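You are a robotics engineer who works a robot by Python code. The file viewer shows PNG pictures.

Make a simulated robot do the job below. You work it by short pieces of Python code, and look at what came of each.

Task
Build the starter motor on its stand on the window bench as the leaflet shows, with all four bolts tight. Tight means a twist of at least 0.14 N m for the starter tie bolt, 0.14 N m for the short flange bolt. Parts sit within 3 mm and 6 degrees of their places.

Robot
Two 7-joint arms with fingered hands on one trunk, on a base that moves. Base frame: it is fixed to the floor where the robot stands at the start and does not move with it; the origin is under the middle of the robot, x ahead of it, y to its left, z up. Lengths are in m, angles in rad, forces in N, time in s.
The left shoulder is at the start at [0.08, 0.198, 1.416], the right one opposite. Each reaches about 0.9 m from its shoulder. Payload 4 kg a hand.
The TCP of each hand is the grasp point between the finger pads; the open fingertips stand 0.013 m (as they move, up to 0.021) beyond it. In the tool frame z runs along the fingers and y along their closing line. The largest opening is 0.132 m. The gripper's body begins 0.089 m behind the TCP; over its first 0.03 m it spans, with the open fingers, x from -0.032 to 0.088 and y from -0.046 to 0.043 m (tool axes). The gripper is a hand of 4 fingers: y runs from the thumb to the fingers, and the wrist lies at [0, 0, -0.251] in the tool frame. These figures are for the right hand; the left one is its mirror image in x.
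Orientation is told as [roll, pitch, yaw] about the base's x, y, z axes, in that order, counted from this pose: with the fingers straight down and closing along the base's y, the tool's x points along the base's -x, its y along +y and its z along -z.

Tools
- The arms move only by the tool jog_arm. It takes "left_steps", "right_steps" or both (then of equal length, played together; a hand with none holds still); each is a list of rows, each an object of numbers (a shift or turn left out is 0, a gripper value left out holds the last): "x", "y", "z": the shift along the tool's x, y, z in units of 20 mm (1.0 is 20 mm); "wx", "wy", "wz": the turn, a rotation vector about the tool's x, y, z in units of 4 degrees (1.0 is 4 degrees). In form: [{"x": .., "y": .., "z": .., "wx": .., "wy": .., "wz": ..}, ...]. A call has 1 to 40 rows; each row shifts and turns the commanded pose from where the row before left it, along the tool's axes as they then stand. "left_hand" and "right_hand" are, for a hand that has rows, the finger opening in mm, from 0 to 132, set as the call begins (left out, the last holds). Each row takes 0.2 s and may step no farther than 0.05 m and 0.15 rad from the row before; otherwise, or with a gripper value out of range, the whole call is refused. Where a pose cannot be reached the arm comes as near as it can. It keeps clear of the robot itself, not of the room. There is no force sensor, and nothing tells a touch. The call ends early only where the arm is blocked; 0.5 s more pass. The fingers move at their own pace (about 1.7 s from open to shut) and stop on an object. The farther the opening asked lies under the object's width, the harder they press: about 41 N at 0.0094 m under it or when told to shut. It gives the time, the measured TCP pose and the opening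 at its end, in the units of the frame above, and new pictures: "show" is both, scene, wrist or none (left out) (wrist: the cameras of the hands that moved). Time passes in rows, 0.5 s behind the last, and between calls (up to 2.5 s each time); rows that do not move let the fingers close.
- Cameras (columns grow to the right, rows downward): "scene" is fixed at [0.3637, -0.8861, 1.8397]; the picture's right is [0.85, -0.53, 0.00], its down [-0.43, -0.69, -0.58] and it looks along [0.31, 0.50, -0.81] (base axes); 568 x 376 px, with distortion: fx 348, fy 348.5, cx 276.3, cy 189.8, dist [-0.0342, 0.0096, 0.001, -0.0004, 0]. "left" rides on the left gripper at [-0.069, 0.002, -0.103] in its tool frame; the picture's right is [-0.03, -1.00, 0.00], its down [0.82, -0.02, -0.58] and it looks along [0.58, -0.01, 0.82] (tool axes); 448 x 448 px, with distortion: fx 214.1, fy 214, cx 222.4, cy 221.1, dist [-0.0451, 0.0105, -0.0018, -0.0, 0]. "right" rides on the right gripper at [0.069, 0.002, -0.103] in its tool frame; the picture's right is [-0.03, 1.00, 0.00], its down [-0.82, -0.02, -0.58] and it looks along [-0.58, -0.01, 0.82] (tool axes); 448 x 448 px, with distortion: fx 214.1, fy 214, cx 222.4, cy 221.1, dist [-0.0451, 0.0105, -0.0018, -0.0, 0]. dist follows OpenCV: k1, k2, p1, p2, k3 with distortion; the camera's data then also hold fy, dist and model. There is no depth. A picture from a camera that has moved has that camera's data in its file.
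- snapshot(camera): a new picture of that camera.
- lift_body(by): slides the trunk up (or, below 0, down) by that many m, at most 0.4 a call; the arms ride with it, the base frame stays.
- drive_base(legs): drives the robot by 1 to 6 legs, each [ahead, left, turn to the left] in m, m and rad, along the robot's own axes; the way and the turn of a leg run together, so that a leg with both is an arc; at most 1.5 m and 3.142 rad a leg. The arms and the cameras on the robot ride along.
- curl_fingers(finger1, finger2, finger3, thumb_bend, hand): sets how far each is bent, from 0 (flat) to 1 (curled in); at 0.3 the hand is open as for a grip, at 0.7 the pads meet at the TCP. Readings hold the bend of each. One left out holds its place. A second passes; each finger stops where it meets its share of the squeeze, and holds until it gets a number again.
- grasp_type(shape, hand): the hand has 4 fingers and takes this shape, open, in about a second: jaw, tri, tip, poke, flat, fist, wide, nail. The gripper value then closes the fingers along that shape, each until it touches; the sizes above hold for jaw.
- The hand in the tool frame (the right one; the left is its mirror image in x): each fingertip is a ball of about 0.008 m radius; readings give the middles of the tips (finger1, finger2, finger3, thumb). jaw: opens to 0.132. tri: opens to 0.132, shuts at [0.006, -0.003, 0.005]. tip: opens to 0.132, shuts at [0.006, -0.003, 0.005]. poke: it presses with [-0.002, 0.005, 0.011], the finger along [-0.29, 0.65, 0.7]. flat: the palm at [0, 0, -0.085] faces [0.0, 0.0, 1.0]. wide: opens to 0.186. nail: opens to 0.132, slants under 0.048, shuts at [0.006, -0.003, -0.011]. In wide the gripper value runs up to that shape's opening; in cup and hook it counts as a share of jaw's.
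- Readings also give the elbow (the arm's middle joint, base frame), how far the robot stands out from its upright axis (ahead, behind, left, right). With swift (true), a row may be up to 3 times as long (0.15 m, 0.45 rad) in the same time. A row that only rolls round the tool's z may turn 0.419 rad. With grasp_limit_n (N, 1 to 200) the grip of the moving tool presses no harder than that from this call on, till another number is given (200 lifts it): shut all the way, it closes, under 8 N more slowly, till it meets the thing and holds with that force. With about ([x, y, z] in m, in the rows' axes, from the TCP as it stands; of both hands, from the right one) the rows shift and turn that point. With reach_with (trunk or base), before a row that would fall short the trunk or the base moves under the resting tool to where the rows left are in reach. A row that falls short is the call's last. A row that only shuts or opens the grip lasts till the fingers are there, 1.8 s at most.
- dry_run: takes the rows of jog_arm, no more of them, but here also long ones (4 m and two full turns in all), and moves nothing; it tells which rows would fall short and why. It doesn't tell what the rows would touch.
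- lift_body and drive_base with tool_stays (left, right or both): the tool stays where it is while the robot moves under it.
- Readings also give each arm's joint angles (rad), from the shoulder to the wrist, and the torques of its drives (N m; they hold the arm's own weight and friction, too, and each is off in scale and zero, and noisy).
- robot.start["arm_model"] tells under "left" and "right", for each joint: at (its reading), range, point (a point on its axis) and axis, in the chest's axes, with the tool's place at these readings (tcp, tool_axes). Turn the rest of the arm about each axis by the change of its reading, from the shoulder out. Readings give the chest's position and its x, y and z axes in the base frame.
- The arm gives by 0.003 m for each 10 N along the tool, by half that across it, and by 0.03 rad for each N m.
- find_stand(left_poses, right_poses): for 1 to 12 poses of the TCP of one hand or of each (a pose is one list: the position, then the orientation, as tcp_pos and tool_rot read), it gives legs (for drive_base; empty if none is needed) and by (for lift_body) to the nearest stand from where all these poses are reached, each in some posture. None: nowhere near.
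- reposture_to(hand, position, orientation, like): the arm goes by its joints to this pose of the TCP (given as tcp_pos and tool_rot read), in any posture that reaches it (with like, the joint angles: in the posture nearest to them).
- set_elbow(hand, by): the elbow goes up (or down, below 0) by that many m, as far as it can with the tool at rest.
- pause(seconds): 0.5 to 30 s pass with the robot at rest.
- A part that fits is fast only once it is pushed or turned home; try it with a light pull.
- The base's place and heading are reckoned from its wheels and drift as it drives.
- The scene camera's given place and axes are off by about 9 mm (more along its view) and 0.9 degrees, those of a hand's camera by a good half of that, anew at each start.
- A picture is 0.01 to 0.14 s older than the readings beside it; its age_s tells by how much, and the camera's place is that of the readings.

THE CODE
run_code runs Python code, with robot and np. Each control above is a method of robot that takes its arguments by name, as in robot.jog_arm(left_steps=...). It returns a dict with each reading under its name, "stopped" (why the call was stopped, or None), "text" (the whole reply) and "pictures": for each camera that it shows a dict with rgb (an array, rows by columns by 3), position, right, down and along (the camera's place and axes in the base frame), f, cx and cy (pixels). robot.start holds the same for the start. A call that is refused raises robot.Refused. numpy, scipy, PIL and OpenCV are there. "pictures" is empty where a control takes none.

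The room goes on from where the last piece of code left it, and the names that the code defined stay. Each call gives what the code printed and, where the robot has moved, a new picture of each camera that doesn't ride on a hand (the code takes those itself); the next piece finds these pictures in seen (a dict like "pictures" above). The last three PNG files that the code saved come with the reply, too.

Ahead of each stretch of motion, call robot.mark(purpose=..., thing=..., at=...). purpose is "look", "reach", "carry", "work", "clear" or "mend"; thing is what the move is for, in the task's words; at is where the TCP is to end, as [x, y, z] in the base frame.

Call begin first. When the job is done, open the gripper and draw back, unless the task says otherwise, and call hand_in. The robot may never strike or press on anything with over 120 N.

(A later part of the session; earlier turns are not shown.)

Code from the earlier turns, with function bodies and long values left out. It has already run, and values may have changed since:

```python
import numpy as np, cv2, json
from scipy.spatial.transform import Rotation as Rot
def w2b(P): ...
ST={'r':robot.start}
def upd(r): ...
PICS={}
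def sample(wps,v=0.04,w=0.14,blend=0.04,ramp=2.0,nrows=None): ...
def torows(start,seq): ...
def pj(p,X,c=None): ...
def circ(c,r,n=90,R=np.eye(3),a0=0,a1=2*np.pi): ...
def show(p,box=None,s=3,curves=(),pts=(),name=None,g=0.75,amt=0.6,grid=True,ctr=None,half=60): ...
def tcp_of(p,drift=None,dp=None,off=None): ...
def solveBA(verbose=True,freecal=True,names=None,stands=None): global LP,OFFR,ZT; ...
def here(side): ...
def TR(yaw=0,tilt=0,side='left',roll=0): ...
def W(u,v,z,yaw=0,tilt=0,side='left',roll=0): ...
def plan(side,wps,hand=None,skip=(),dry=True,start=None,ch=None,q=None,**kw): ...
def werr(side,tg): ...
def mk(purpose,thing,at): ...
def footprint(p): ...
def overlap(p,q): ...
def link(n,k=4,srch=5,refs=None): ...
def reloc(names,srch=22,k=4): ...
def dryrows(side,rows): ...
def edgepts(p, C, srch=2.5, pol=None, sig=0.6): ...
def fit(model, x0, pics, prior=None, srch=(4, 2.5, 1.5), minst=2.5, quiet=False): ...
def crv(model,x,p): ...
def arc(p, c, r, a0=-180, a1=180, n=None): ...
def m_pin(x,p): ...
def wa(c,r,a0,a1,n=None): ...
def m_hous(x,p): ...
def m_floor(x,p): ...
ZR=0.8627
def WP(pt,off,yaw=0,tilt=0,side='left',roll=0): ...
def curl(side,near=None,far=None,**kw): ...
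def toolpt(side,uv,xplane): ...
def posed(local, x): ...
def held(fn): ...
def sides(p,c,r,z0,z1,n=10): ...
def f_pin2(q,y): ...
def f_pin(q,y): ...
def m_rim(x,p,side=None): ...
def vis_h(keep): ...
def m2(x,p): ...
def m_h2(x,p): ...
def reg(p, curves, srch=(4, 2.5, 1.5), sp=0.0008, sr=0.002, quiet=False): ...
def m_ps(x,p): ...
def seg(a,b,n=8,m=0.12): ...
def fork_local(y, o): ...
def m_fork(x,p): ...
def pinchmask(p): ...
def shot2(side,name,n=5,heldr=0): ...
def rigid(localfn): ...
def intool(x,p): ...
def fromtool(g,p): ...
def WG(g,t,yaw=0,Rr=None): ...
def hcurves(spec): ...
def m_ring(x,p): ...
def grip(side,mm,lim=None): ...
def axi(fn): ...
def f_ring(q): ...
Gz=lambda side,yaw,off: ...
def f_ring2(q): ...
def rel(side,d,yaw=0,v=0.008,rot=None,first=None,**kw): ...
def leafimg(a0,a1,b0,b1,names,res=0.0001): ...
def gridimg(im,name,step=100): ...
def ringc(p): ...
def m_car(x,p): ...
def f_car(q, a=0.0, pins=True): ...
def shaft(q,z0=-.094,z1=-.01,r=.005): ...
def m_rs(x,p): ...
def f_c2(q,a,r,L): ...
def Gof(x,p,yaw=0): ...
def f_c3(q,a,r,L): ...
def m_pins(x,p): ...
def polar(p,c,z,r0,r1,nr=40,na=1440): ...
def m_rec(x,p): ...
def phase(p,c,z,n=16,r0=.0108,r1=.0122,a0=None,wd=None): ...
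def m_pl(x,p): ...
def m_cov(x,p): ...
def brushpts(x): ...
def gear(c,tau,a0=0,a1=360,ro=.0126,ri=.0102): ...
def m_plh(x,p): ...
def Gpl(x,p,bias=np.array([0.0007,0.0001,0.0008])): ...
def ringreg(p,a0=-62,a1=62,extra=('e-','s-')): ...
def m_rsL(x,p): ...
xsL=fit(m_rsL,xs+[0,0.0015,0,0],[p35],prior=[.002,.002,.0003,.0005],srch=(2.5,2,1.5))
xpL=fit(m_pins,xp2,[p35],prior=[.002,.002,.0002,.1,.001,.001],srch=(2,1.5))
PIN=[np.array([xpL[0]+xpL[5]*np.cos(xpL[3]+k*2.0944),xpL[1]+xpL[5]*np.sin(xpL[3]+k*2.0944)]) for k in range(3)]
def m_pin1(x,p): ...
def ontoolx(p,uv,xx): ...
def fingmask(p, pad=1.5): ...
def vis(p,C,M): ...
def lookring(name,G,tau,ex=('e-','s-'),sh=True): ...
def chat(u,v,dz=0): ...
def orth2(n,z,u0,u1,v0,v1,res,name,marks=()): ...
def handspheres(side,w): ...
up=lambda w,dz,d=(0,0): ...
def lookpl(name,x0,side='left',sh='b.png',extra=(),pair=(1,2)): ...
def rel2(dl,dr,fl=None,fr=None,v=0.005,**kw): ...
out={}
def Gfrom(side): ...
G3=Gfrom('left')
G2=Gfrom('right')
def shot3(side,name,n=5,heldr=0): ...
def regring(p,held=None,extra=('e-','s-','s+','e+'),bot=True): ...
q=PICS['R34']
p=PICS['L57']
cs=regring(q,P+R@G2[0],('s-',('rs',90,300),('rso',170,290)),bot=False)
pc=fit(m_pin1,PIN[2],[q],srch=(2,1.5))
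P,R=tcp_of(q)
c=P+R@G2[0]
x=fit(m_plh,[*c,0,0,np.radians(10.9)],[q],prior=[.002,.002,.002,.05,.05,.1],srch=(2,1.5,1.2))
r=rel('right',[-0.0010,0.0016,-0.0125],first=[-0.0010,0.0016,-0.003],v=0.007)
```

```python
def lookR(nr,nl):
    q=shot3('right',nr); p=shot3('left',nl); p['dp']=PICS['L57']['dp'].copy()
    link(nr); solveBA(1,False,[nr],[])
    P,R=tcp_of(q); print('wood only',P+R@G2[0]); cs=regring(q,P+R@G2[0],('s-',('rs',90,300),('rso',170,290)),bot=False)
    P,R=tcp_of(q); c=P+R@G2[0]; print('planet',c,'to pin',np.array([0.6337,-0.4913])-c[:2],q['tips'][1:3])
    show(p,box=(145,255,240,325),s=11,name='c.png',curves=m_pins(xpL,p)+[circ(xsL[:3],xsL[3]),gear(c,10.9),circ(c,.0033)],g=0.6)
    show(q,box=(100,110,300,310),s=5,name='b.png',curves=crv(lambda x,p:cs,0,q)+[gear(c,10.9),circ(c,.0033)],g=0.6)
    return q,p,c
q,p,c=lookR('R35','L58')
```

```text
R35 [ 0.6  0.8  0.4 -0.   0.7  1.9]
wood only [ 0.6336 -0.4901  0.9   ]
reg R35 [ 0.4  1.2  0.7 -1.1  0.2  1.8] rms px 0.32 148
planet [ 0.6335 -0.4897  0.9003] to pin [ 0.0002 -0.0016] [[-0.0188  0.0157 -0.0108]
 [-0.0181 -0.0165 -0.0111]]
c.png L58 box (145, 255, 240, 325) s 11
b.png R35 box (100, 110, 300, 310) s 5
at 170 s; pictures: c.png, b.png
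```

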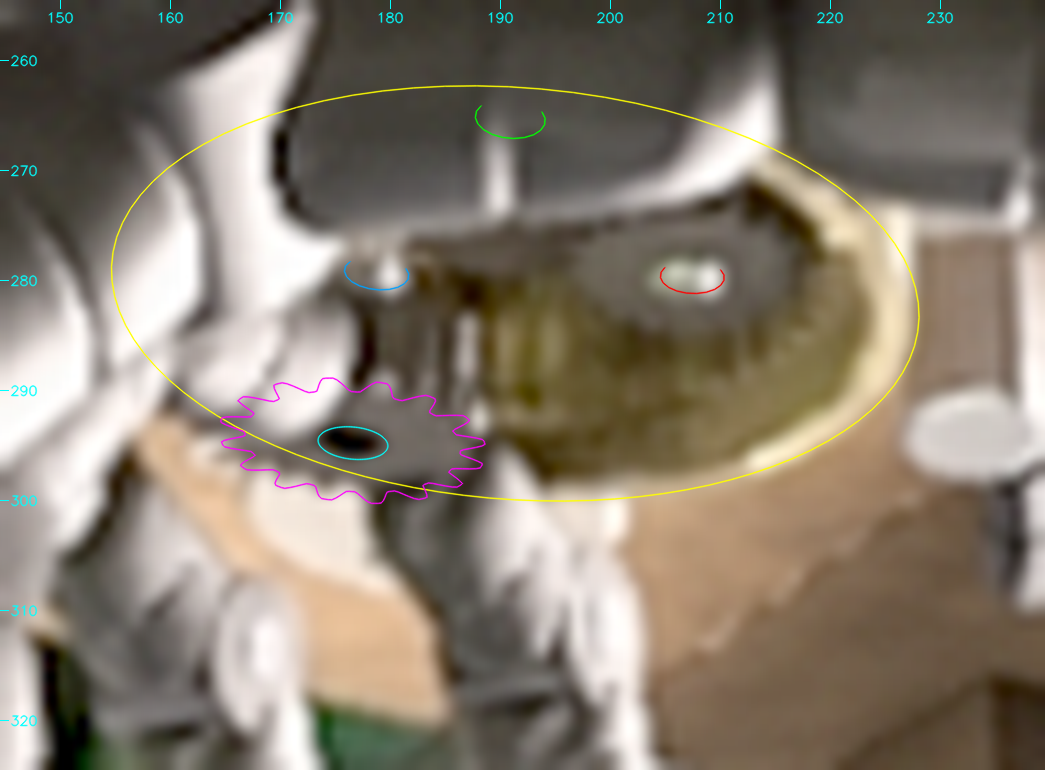

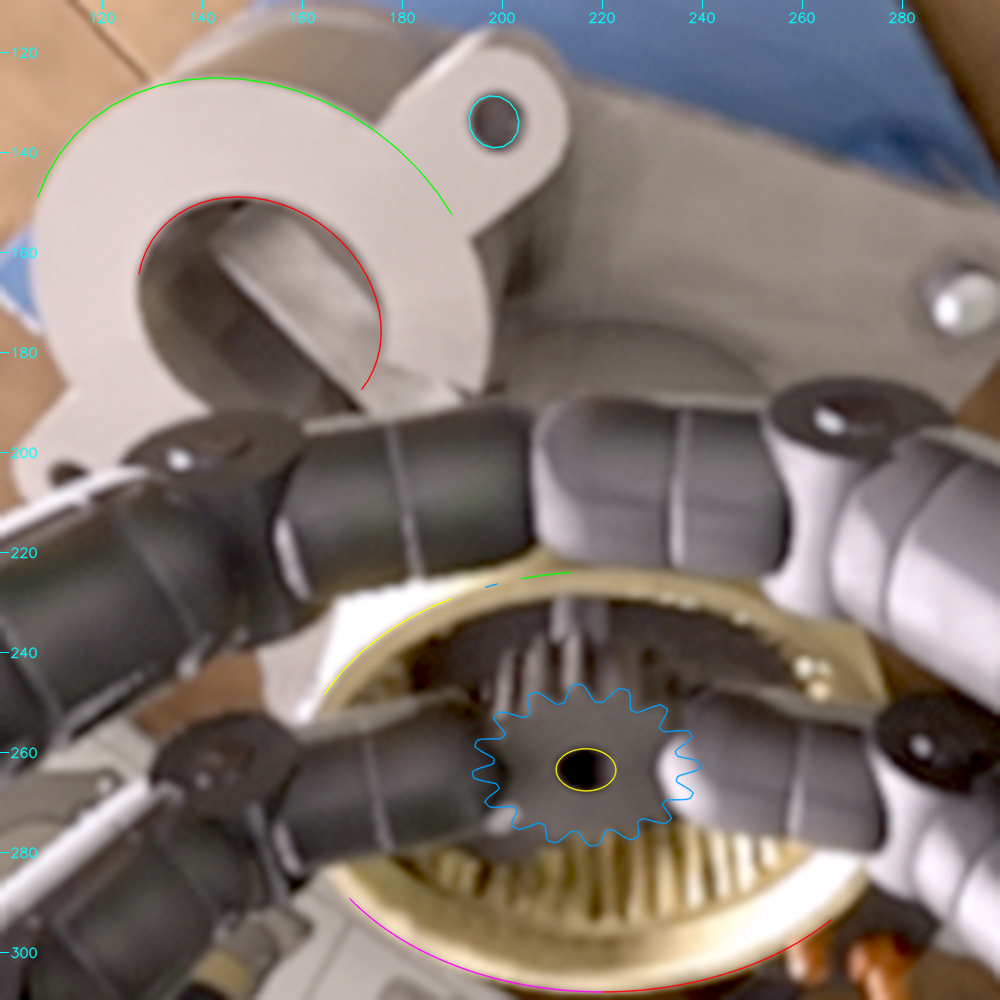

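```python
r=rel('right',[0.0002,-0.0018,-0.0012],v=0.003); print(r['right_fingertips'])
```

```text
right 3 rows; at [ 0.6233 -0.5073  0.8869] err mm [-0.3 -0.8  0.9] deg [ 0.11 -0.09 -0.06] grip 0.0053 q [-0.387, -0.476, 0.803, 1.417, 2.375, 2.18, 0.248] t 170.4
[[0.0181, 0.0028, -0.0101], [-0.0188, 0.0157, -0.0108], [-0.0181, -0.0165, -0.0111], [0.0179, -0.0081, -0.0111]]
at 170 s; pictures: scene
```

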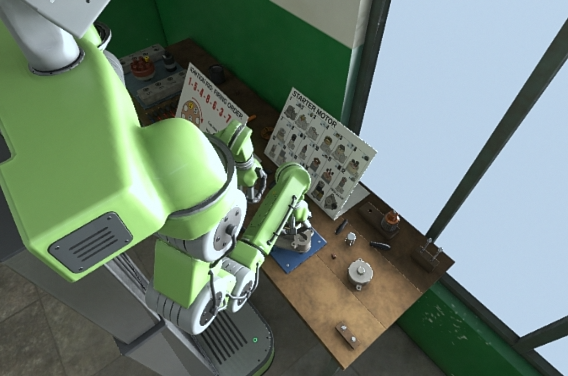

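```python
q,p,c=lookR('R36','L59')
```

```text
R36 [ 0.1 -0.   0.1 -0.9  1.2  1.4]
wood only [ 0.6334 -0.4923  0.9   ]
reg R36 [ 0.   0.3  0.1 -1.6  0.6  1.4] rms px 0.33 150
planet [ 0.6334 -0.492   0.9001] to pin [0.0003 0.0007] [[-0.0188  0.0157 -0.0108]
 [-0.0181 -0.0165 -0.0111]]
c.png L59 box (145, 255, 240, 325) s 11
b.png R36 box (100, 110, 300, 310) s 5
at 170 s; pictures: c.png, b.png
```

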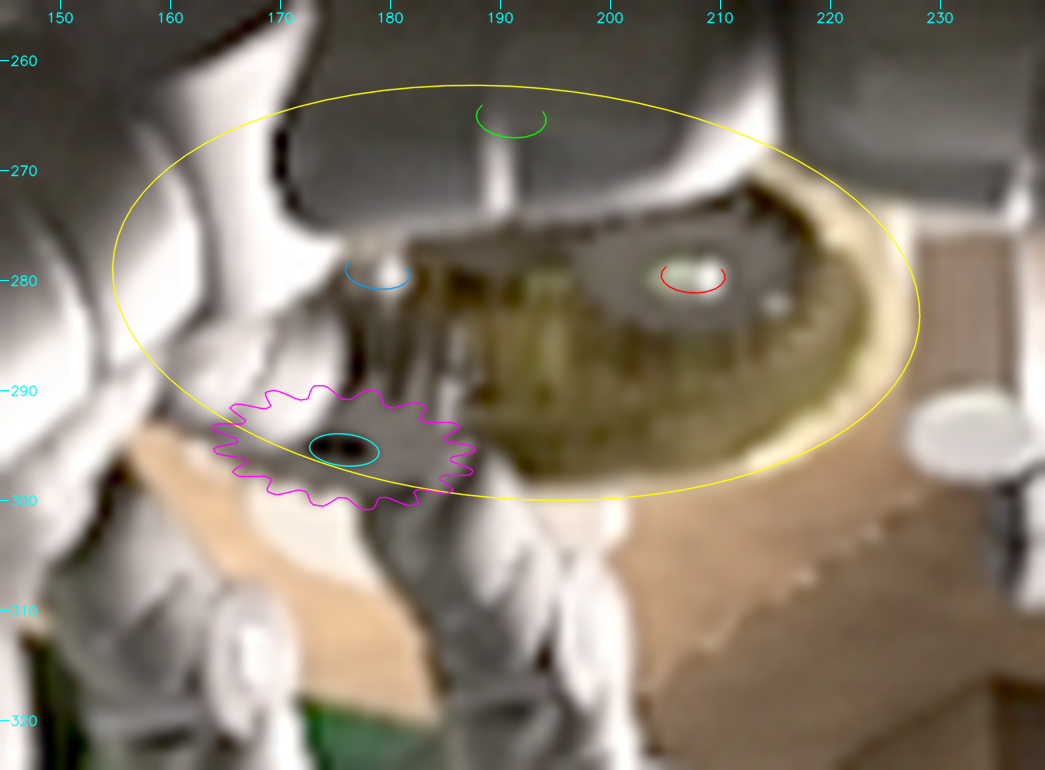

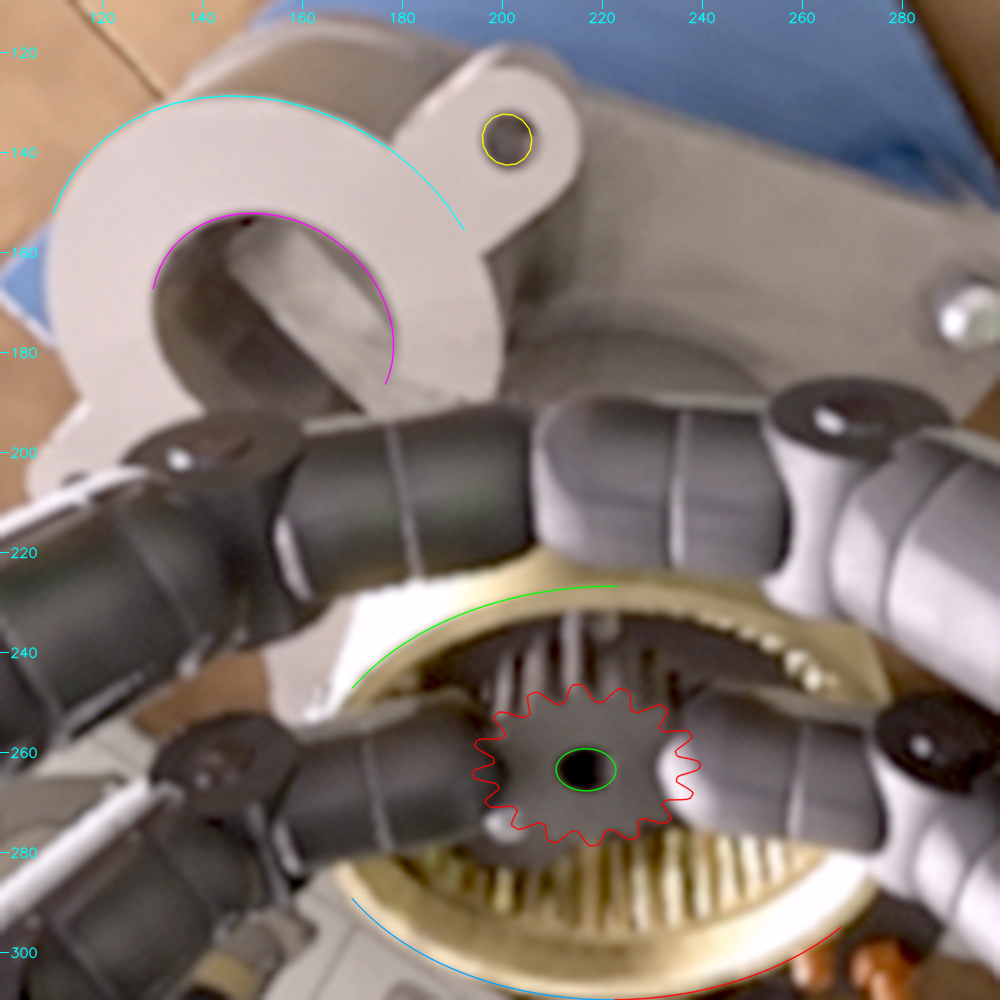

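```python
r=rel('right',[0.0003,0.0007,-0.0010],v=0.003); print(r['right_fingertips'])
```

```text
right 2 rows; at [ 0.6247 -0.5074  0.8865] err mm [ 1.  -1.1  0.5] deg [ 0.03 -0.01 -0.13] grip 0.0053 q [-0.386, -0.471, 0.801, 1.414, 2.377, 2.176, 0.248] t 171.1
[[0.0181, 0.0028, -0.0101], [-0.0188, 0.0157, -0.0108], [-0.0181, -0.0165, -0.0111], [0.0179, -0.0081, -0.0111]]
at 171 s; pictures: scene
```

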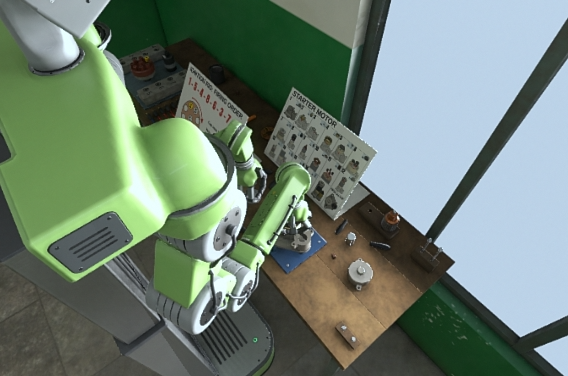

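```python
q,p,c=lookR('R37','L60')
```

```text
R37 [-0.3  0.3 -0.1 -0.  -0.1  1.6]
wood only [ 0.6344 -0.4921  0.8996]
reg R37 [-0.3  0.5 -0.1 -1.6  0.6  1.5] rms px 0.32 152
planet [ 0.6345 -0.4918  0.8995] to pin [-0.0008  0.0005] [[-0.0188  0.0157 -0.0108]
 [-0.0181 -0.0165 -0.0111]]
c.png L60 box (145, 255, 240, 325) s 11
b.png R37 box (100, 110, 300, 310) s 5
at 171 s; pictures: c.png, b.png
```

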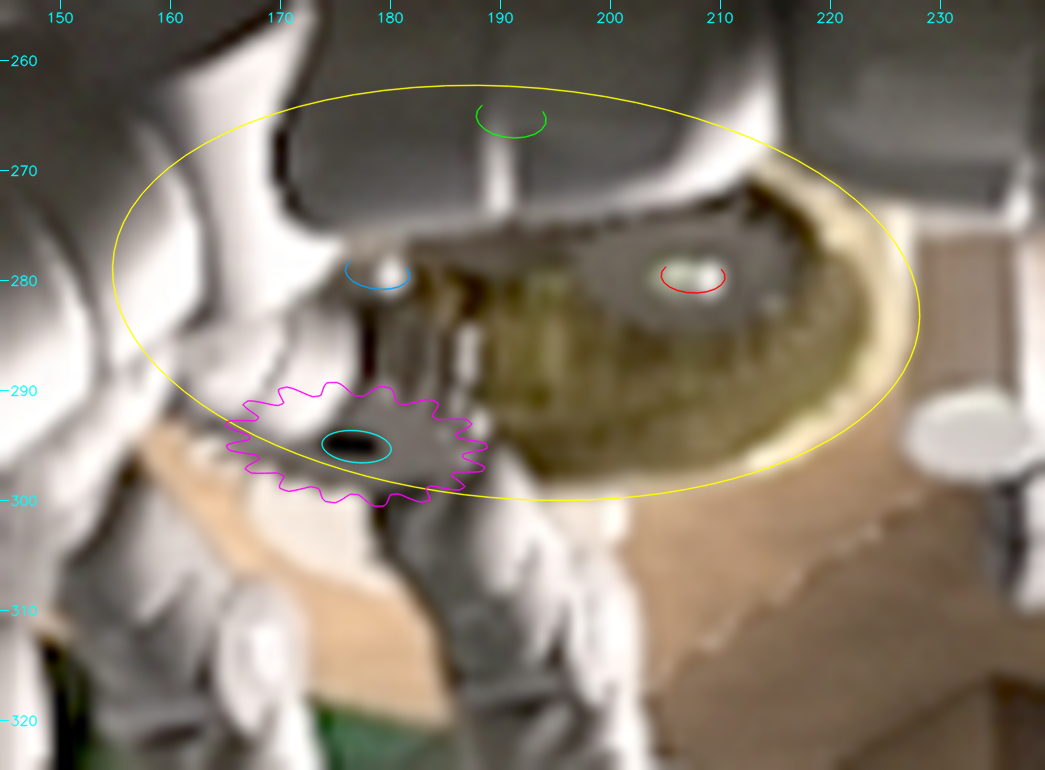

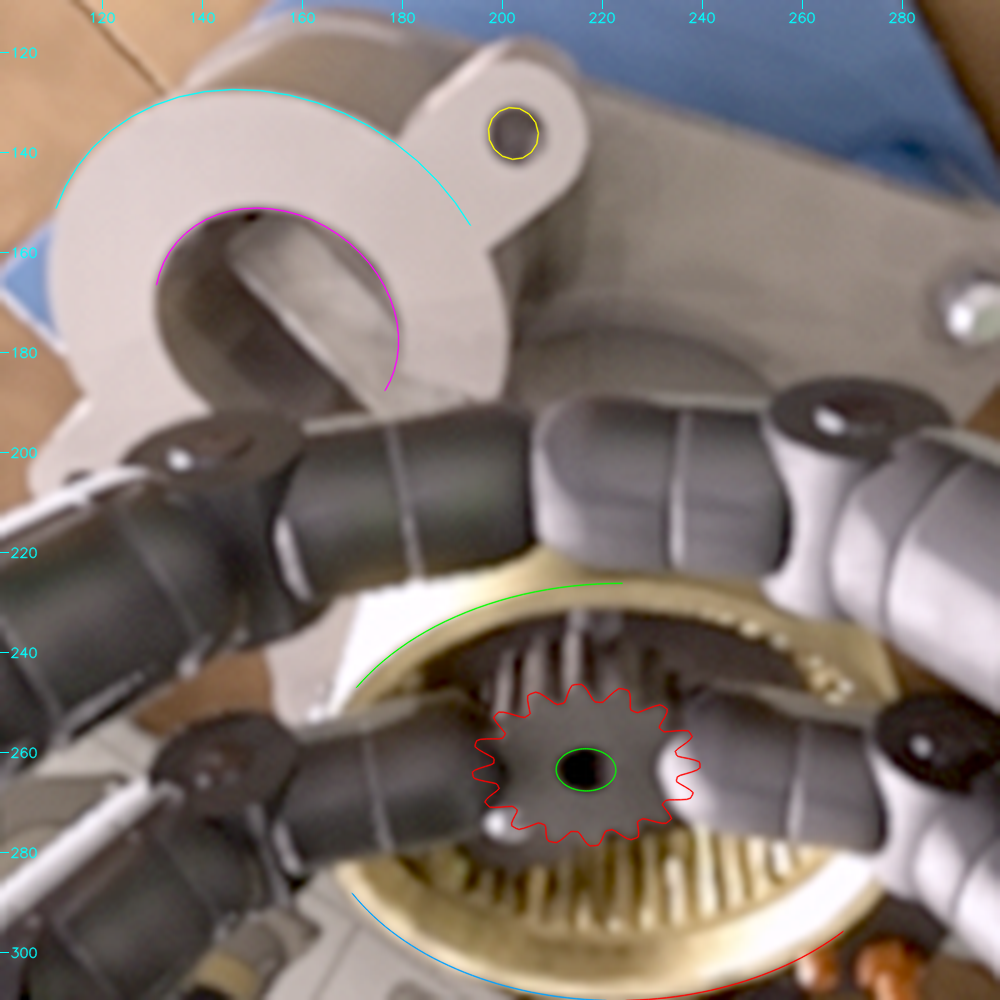

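```python
r=rel('right',[-0.0006,0.0005,-0.0002],v=0.003); print(r['right_fingertips'])
```

```text
right 2 rows; at [ 0.6238 -0.507   0.8862] err mm [-0.1 -0.7 -0.1] deg [ 0.08 -0.06 -0.08] grip 0.0053 q [-0.391, -0.473, 0.799, 1.417, 2.377, 2.176, 0.255] t 171.9
[[0.0181, 0.0028, -0.0101], [-0.0188, 0.0157, -0.0108], [-0.0181, -0.0165, -0.0111], [0.0179, -0.0081, -0.0111]]
at 172 s; pictures: scene
```

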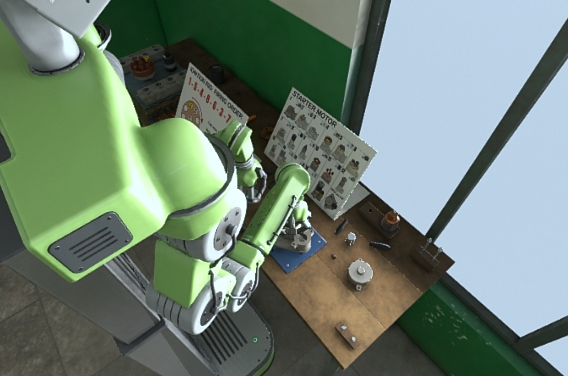

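```python
q,p,c=lookR('R38','L61')
```

```text
R38 [-0.6  1.1 -0.1 -0.6  1.1  2. ]
wood only [ 0.6333 -0.4908  0.8992]
reg R38 [-0.6  1.2 -0.1 -1.5  0.6  1.4] rms px 0.31 151
planet [ 0.6333 -0.4907  0.8992] to pin [ 0.0004 -0.0006] [[-0.0188  0.0157 -0.0108]
 [-0.0181 -0.0165 -0.0111]]
c.png L61 box (145, 255, 240, 325) s 11
b.png R38 box (100, 110, 300, 310) s 5
at 172 s; pictures: c.png, b.png
```

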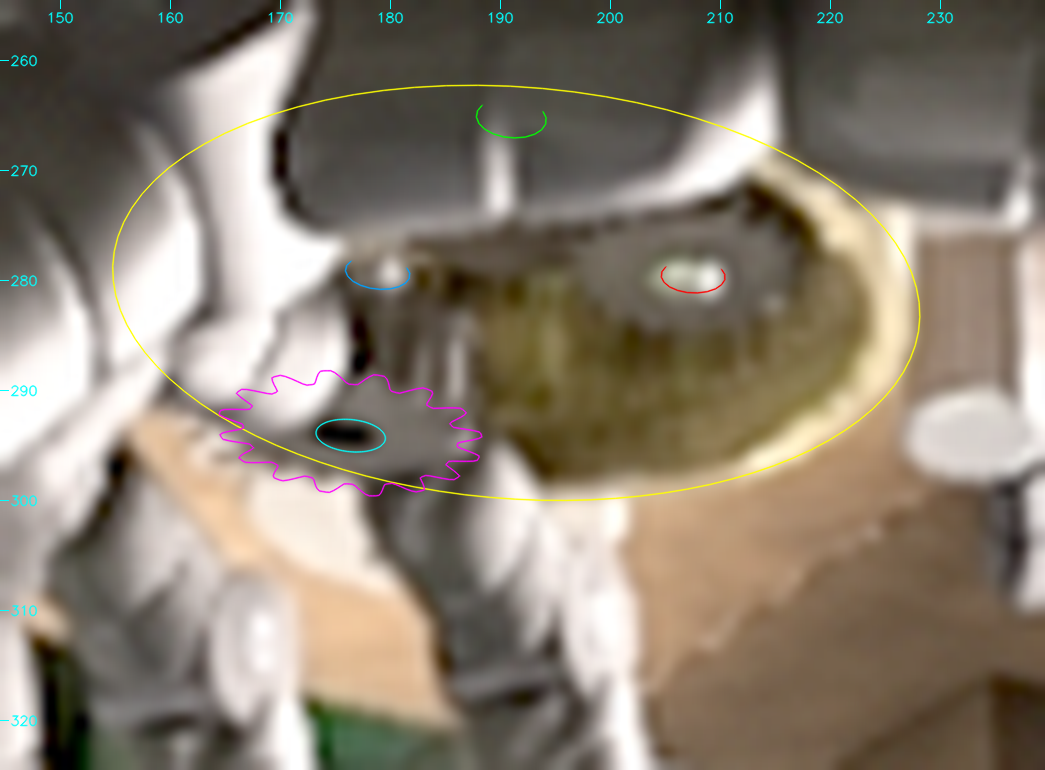

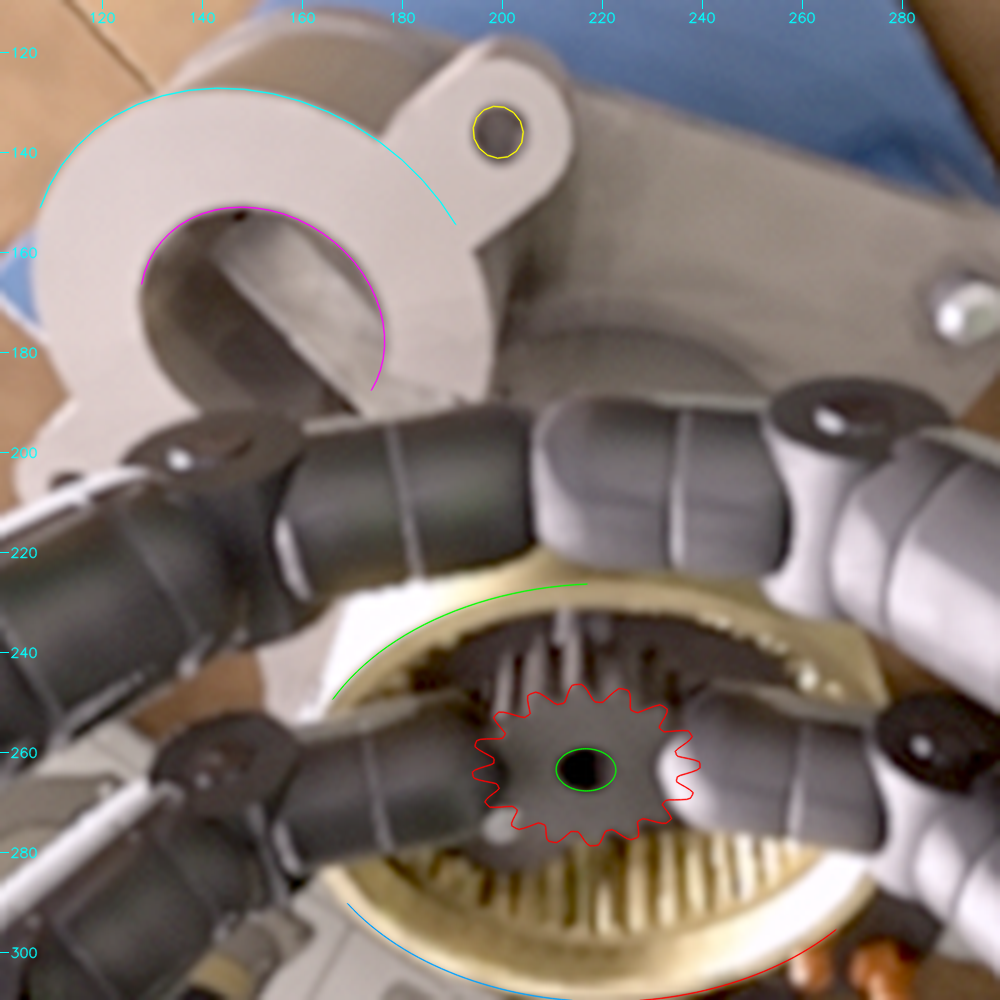

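```python
r=grip('right',26)
```

```text
right tips [[0.0176, 0.0213, -0.011], [-0.0184, 0.0208, -0.011], [-0.0178, -0.0213, -0.0114], [0.0179, -0.0208, -0.0104]] bend [0.67, 0.67, 0.67, 0.52] grip 0.0248 t 173.1
at 173 s; pictures: scene
```

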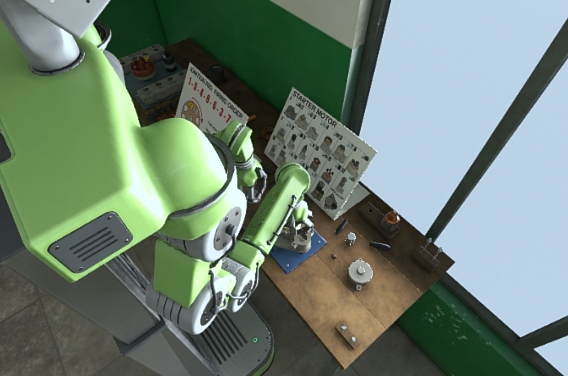

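```python
q=shot3('right','R39'); q['dp']=PICS['R38']['dp'].copy(); p=shot3('left','L62'); p['dp']=PICS['L57']['dp'].copy()
c=np.array([*PIN[2],0.880])
show(p,box=(145,255,240,325),s=11,name='c.png',curves=[circ(c,.0126)],g=0.6)
show(q,box=(140,190,300,310),s=6,name='b.png',curves=[circ(c,.0126)],g=0.6)
```

```text
c.png L62 box (145, 255, 240, 325) s 11
b.png R39 box (140, 190, 300, 310) s 6
at 173 s; pictures: c.png, b.png
```

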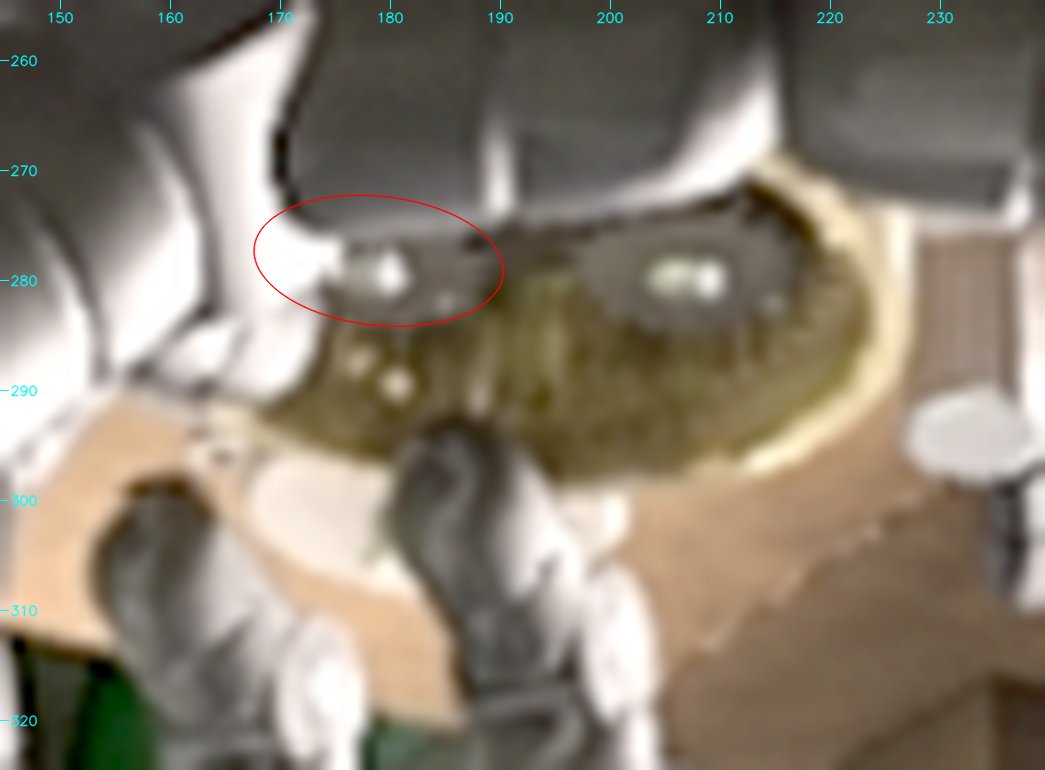

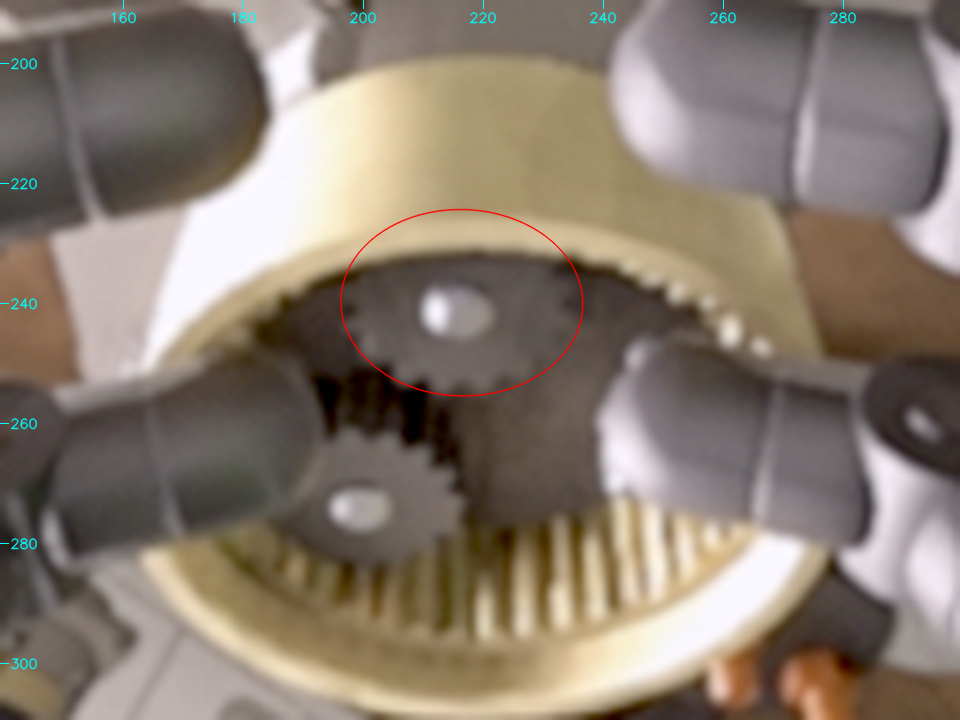

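```python
goalL=WG(G3,[*PIN[1],0.910],3.4+45); print(goalL[0],Rot.from_matrix(goalL[1]@TR(0,9).T).as_rotvec(degrees=True))
Q,S=here('right')
rw=[(Q+[0,-0.002,0.03],S),W(0.615,-0.56,0.925,65,0,'right'),W(0.62,-0.615,0.925,75,0,'right')]
P,R=here('left')
lw=[(P+[0.002,-0.003,0],R),up(goalL,0.022,(-0.01,0.03)),goalL]
sl=sample([here('left')]+lw,v=0.025,blend=0.02,nrows=10); sr=sample([here('right')]+rw,v=0.025,blend=0.02,nrows=10)
def handgap(sl,sr,wl=0.02,wr=0.04):
    HL=handspheres('left',wl); HR=handspheres('right',wr); o=[]
    for (P,R),(Q,S) in zip(sl,sr):
        A=HL[:,:3]@R.T+P; B=HR[:,:3]@S.T+Q; o.append((np.linalg.norm(A[:,None]-B[None],axis=2)-HL[:,3][:,None]-HR[:,3][None]).min())
    return np.round(o,3)
print(len(sl),len(sr),handgap(sl,sr))
plan('right',rw,hand=44,blend=0.02); plan('left',lw,hand=16,blend=0.02)
```

```text
[ 0.6417 -0.4765  0.9004] [ -0.9929   0.2035 -61.7157]
10 10 [0.041 0.027 0.018 0.018 0.022 0.027 0.034 0.041 0.047 0.049]
right 6 rows; every row is in reach | close: {('hand', 'motor'): (0.007, 0)} of 14 | ik 0.0002 [-0.03 -0.68  1.02  1.45  2.33  2.26 -0.51]
left 6 rows; left hand would fall short: row 5, 6 (row 5: the arm would meet the other arm; short by 0.018 m and 0.0 rad; no clear posture reaches the last pose from here; it does with the base 0.1 m ahead and 0.0 to the left; it does with the tool turned by [-0.052, -0.262, 0.035] rad about the base axes; with reach_with the robot looks for a place from which the rows are in reach) | close: {('hand', 'motor'): (0.008, 13)} of 14 | ik 0.0002 [-0.61 -0.13  0.42  1.55  2.51  2.1   0.39]
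at 173 s; pictures: scene
```

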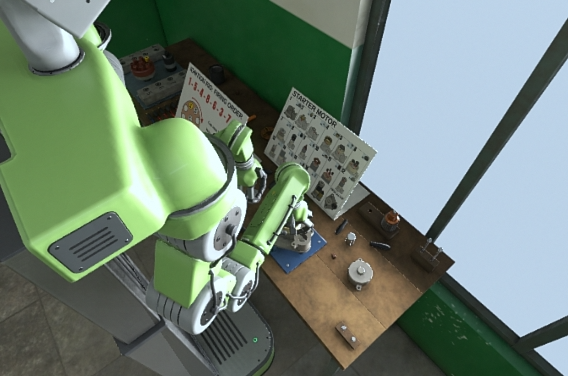

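```python
def rows2(lw,rw,dl=0,dr=0,v=0.04,w=0.14,blend=0.04,ramp=2.0,sync=True):
    sl,sr=here('left'),here('right'); k=dict(v=v,w=w,blend=blend,ramp=ramp)
    A=sample([sl]+lw,**k); B=sample([sr]+rw,**k); n=max(len(A)+dl,len(B)+dr)
    if sync and dl==0 and dr==0: A=sample([sl]+lw,nrows=n,**k); B=sample([sr]+rw,nrows=n,**k)
    A=[sl]*dl+A; A+=[A[-1]]*(n-len(A)); B=[sr]*dr+B; B+=[B[-1]]*(n-len(B))
    return torows(sl,A),torows(sr,B),A,B
def go2(lw,rw,lh=None,rh=None,v=0.04,w=0.14,blend=0.04,ramp=2.0,dl=0,dr=0,test=False,**kw):
    a,b,A,B=rows2(lw,rw,dl,dr,v,w,blend,ramp); n=len(a)
    t=robot.dry_run(left_steps=a[:40],right_steps=b[:40])['text'].split('\n')[0]
    if test or 'every row is in reach' not in t:
        print(n,'rows',t,'gap',handgap(A,B,ST['r']['left_grip_width'] if lh is None else lh/1000,ST['r']['right_grip_width'] if rh is None else rh/1000).min()); return None
    for i in range(0,n,40):
        k=dict(left_steps=a[i:i+40],right_steps=b[i:i+40])
        if i==0:
            if lh is not None:k['left_hand']=float(lh)
            if rh is not None:k['right_hand']=float(rh)
        r=upd(robot.jog_arm(**k,**kw))
        if r['stopped']: break
    for s,wp in (('left',lw),('right',rw)):
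        e=werr(s,wp[-1]); print(s,n,'rows; at',here(s)[0],'err mm',e[0],'deg',e[1],'grip',r[s+'_grip_width'],'q',r[s+'_joint angles'],'t',r['t'])
    return r
lw=[up(goalL,0.022,(-0.01,0.03)),goalL]
go2(lw,rw,rh=44,v=0.025,blend=0.02,dl=3,test=True)
mk('carry','planet gear',goalL[0]-[0,0,0.012])
r=go2(lw,rw,v=0.025,blend=0.02,dl=3)
```

```text
11 rows every row is in reach gap 0.045
left 11 rows; at [ 0.6424 -0.4767  0.8998] err mm [ 0.7 -0.1 -0.5] deg [-0.04 -0.17  0.2 ] grip 0.0079 q [-0.609, -0.14, 0.428, 1.557, 2.51, 2.105, 0.394] t 176.4
right 11 rows; at [ 0.6187 -0.617   0.9244] err mm [-1.3 -2.  -0.6] deg [ 0.18 -0.18 -0.35] grip 0.0249 q [-0.033, -0.681, 1.012, 1.475, 2.328, 2.264, -0.504] t 176.4
at 176 s; pictures: scene
```

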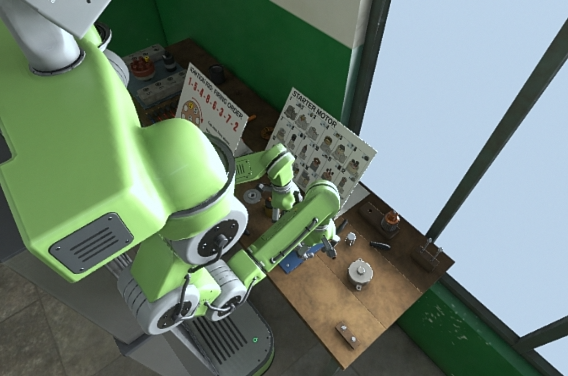

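```python
p=shot3('left','L63'); q=shot3('right','R40')
print(link('L63')); solveBA(1,False,['L63'],[]); print(link('R40')); solveBA(1,False,['R40'],[])
P,R=tcp_of(p); c=P+R@G3[0]; print(c)
cs=m_pins(xpL,p)+[circ(xsL[:3],xsL[3])]+hcurves(['e-','e+','s-','s+'])+[gear(c,3.4)]
show(p,s=2,name='a.png',curves=cs); show(p,box=(130,110,310,270),s=6,name='b.png',curves=cs)
show(q,ctr=c-[0,0,0.01],half=60,s=7,name='c.png',curves=m_pins(xpL,q)+[circ(xsL[:3],xsL[3]),gear(c,3.4)])
```

```text
[('L35', 0, None), ('R3', 17, [1.1, 0.2]), ('R1', 25, [1.8, -0.7]), ('L1', 5, [0.0, -0.7])]
L63 [ 0.2 -0.2 -0.   0.  -1.1  2. ]
[('R3', 93, [1.3, 0.2]), ('R1', 87, [1.3, 0.3]), ('R33', 101, [1.3, 0.3]), ('L24', 12, [1.2, 0.5])]
R40 [ 1.1  0.4 -0.3  0.4 -0.8 -0.9]
[ 0.6338 -0.4596  0.9094]
a.png L63 box (0, 0, 448, 448) s 2
b.png L63 box (130, 110, 310, 270) s 6
c.png R40 box (189, 265, 309, 385) s 7
at 176 s; pictures: a.png, b.png, c.png
```

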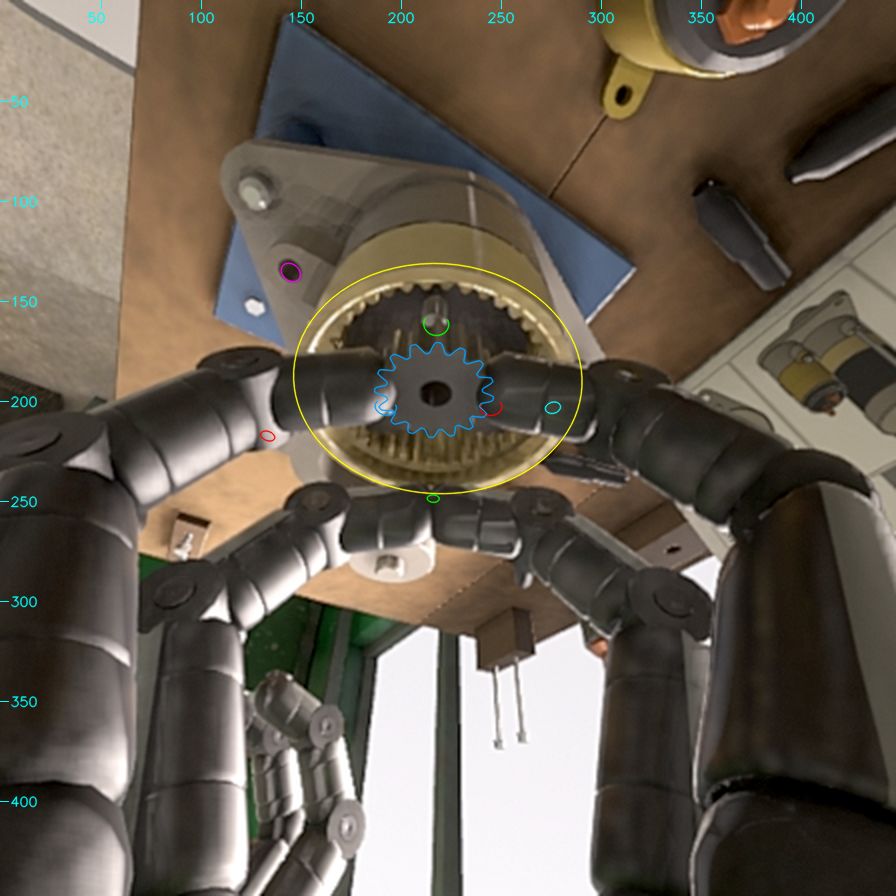

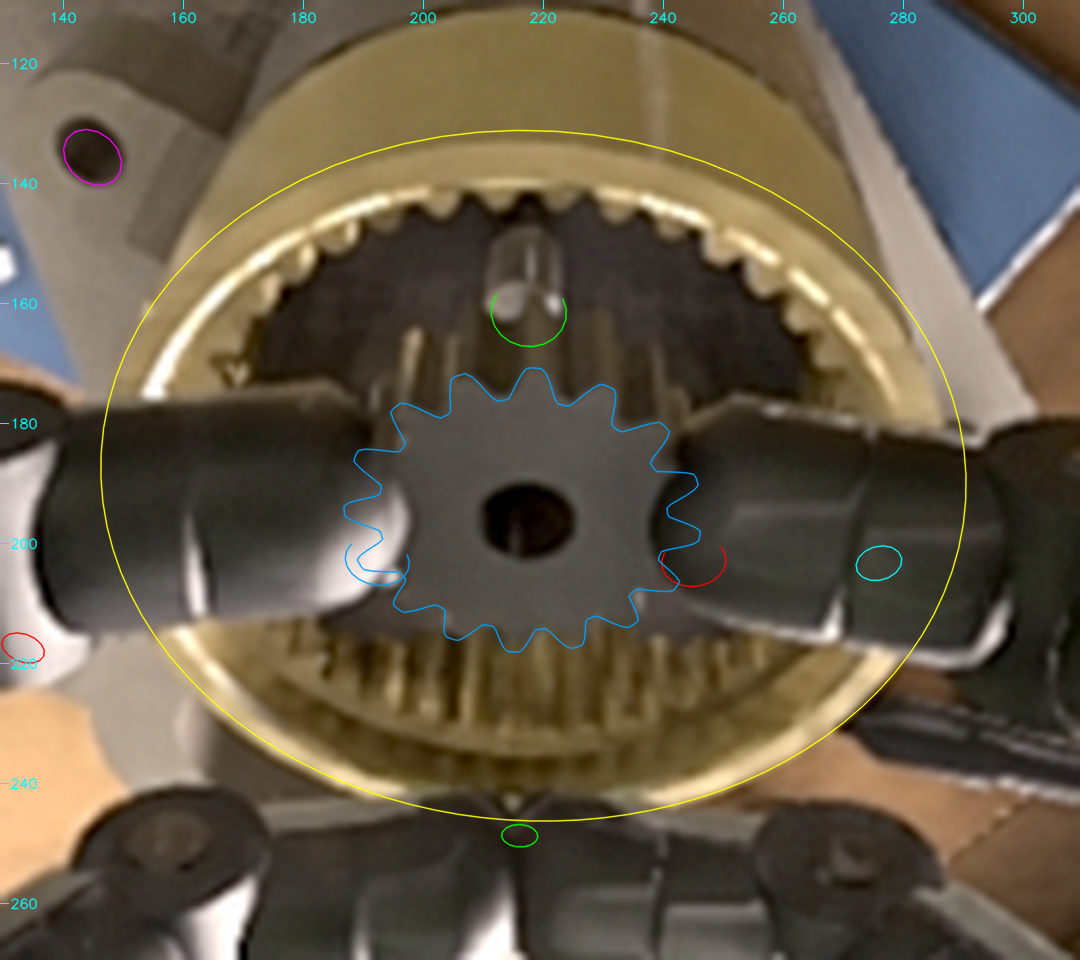

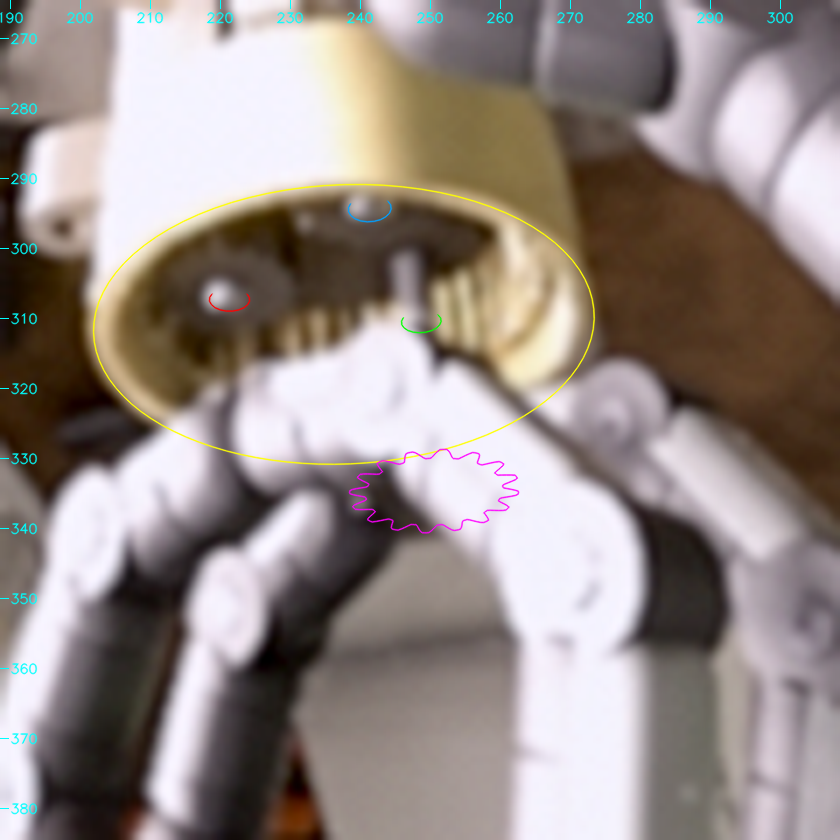

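```python
def regringL(p,held):
    M=fingmask(p)
    for dz in (0,-0.005,-0.01): cv2.fillConvexPoly(M,np.round(pj(p,circ(held+[0,0,dz],0.014))).astype(np.int32),255)
    cs=[vis(p,arc(p,xsL[:3],xsL[3],48,180,66),M),vis(p,arc(p,xsL[:3],xsL[3],-180,-48,66),M),vis(p,arc(p,(*xsL[:2],ZR),xsL[3],-40,40,30),M)]+[vis(p,c,M) for c in hcurves(['e-'])]+[vis(p,c,M) for c in sides(p,xsL[:2],xsL[3],ZR+0.003,0.889)]
    reg(p,cs,srch=(2.5,2,1.5)); return cs
p=PICS['L63']; P,R=tcp_of(p); cs=regringL(p,P+R@G3[0]); P,R=tcp_of(p); c=P+R@G3[0]
def m_pin2(x,p): return sides(p,x,0.0032,0.8725,0.8795,8)+[arc(p,(*x,0.8703),0.0032,-60,60,8)]
pb=fit(m_pin2,PIN[1],[p],srch=(2,1.5)); print(PIN[1])
x=fit(m_plh,[*c,0,0,np.radians(3.4)],[p],prior=[.002,.002,.002,.05,.05,.1],srch=(2,1.5,1.2)); print(np.degrees(x[3:]),Gof(x,p)[0]+out['left'][4],G3[0],c,p['tips'])
show(p,box=(130,100,310,260),s=6,name='b.png',curves=crv(lambda x,p:cs,0,p)+m_pin2(PIN[1],p)+m_pin1(PIN[1],p)+m_plh(x,p),g=0.5)
```

```text
reg L63 [0.3 1.  0.4 0.1 0.2 0.2] rms px 0.29 111
fit [ 633.1 -458.6] +- [0.12 0.16] rms px 0.24 n 24
[ 0.6331 -0.4591]
fit [ 634.2 -457.8  910.     1.5    9.6   86.1] +- [0.12 0.22 0.34 8.5  8.81 4.03] rms px 0.35 n 222
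[0.085  0.5517 4.9347] [-0.0176 -0.0007 -0.0124] [-0.0176 -0.0005 -0.0127] [ 0.6341 -0.4583  0.9099] [[-0.018   0.0165 -0.0103]
 [ 0.0178  0.0062 -0.012 ]
 [ 0.018  -0.0064 -0.011 ]
 [-0.0179 -0.0174 -0.0119]]
b.png L63 box (130, 100, 310, 260) s 6
at 176 s; pictures: b.png
```

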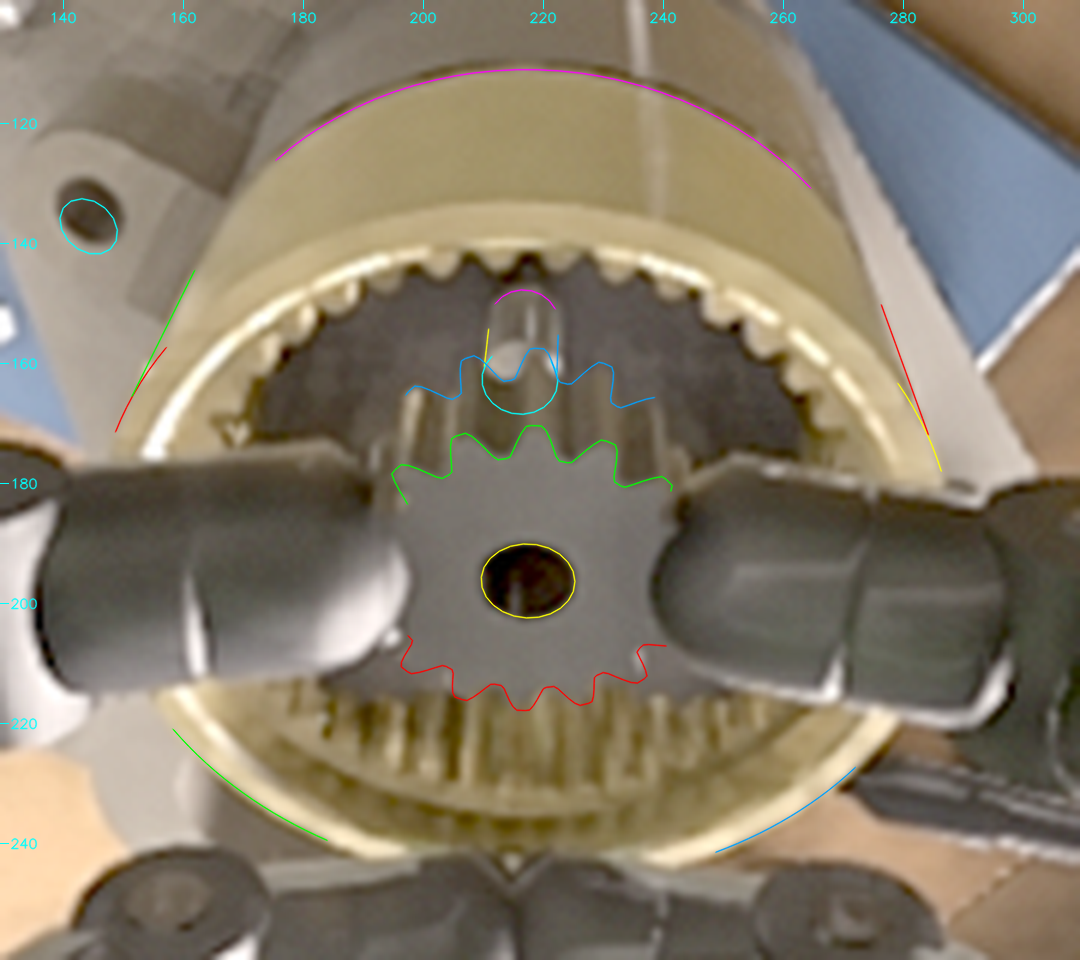

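```python
def regringL(p,held,srch=(2,1.5,1.2)):
    M=fingmask(p)
    for dz in (0,-0.005,-0.01): cv2.fillConvexPoly(M,np.round(pj(p,circ(held+[0,0,dz],0.014))).astype(np.int32),255)
    cs=[vis(p,arc(p,xsL[:3],xsL[3],48,180,66),M),vis(p,arc(p,xsL[:3],xsL[3],-180,-48,66),M)]+[vis(p,c,M) for c in hcurves(['e-','e-'])]+[vis(p,c,M) for c in sides(p,xsL[:2],xsL[3],ZR+0.003,0.889)]
    reg(p,cs,srch=srch); return cs
p['dp'][:]=0; link('L63'); solveBA(1,False,['L63'],[])
P,R=tcp_of(p); cs=regringL(p,P+R@G3[0]); P,R=tcp_of(p); c=P+R@G3[0]
pb=fit(m_pin2,PIN[1],[p],srch=(2,1.5)); print(PIN[1],c)
show(p,box=(130,100,310,260),s=6,name='b.png',curves=[circ(xsL[:3],xsL[3]),arc(p,(*xsL[:2],ZR),xsL[3],-60,60)]+hcurves(['e-'])+m_pin2(PIN[1],p)+[circ((*k,0.8811),.0032) for k in PIN],g=0.5)
show(p,box=(195,135,240,175),s=20,name='a.png',curves=m_pin2(PIN[1],p)+[circ((*PIN[1],0.8811),.0025)],g=0.5)
```

```text
L63 [ 0.2 -0.2 -0.   0.  -1.1  2. ]
reg L63 [0.3 0.9 0.4 0.  0.3 0.5] rms px 0.38 94
fit [ 633.1 -458.7] +- [0.12 0.16] rms px 0.24 n 24
[ 0.6331 -0.4591] [ 0.6341 -0.4584  0.9098]
b.png L63 box (130, 100, 310, 260) s 6
a.png L63 box (195, 135, 240, 175) s 20
at 176 s; pictures: b.png, a.png
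```

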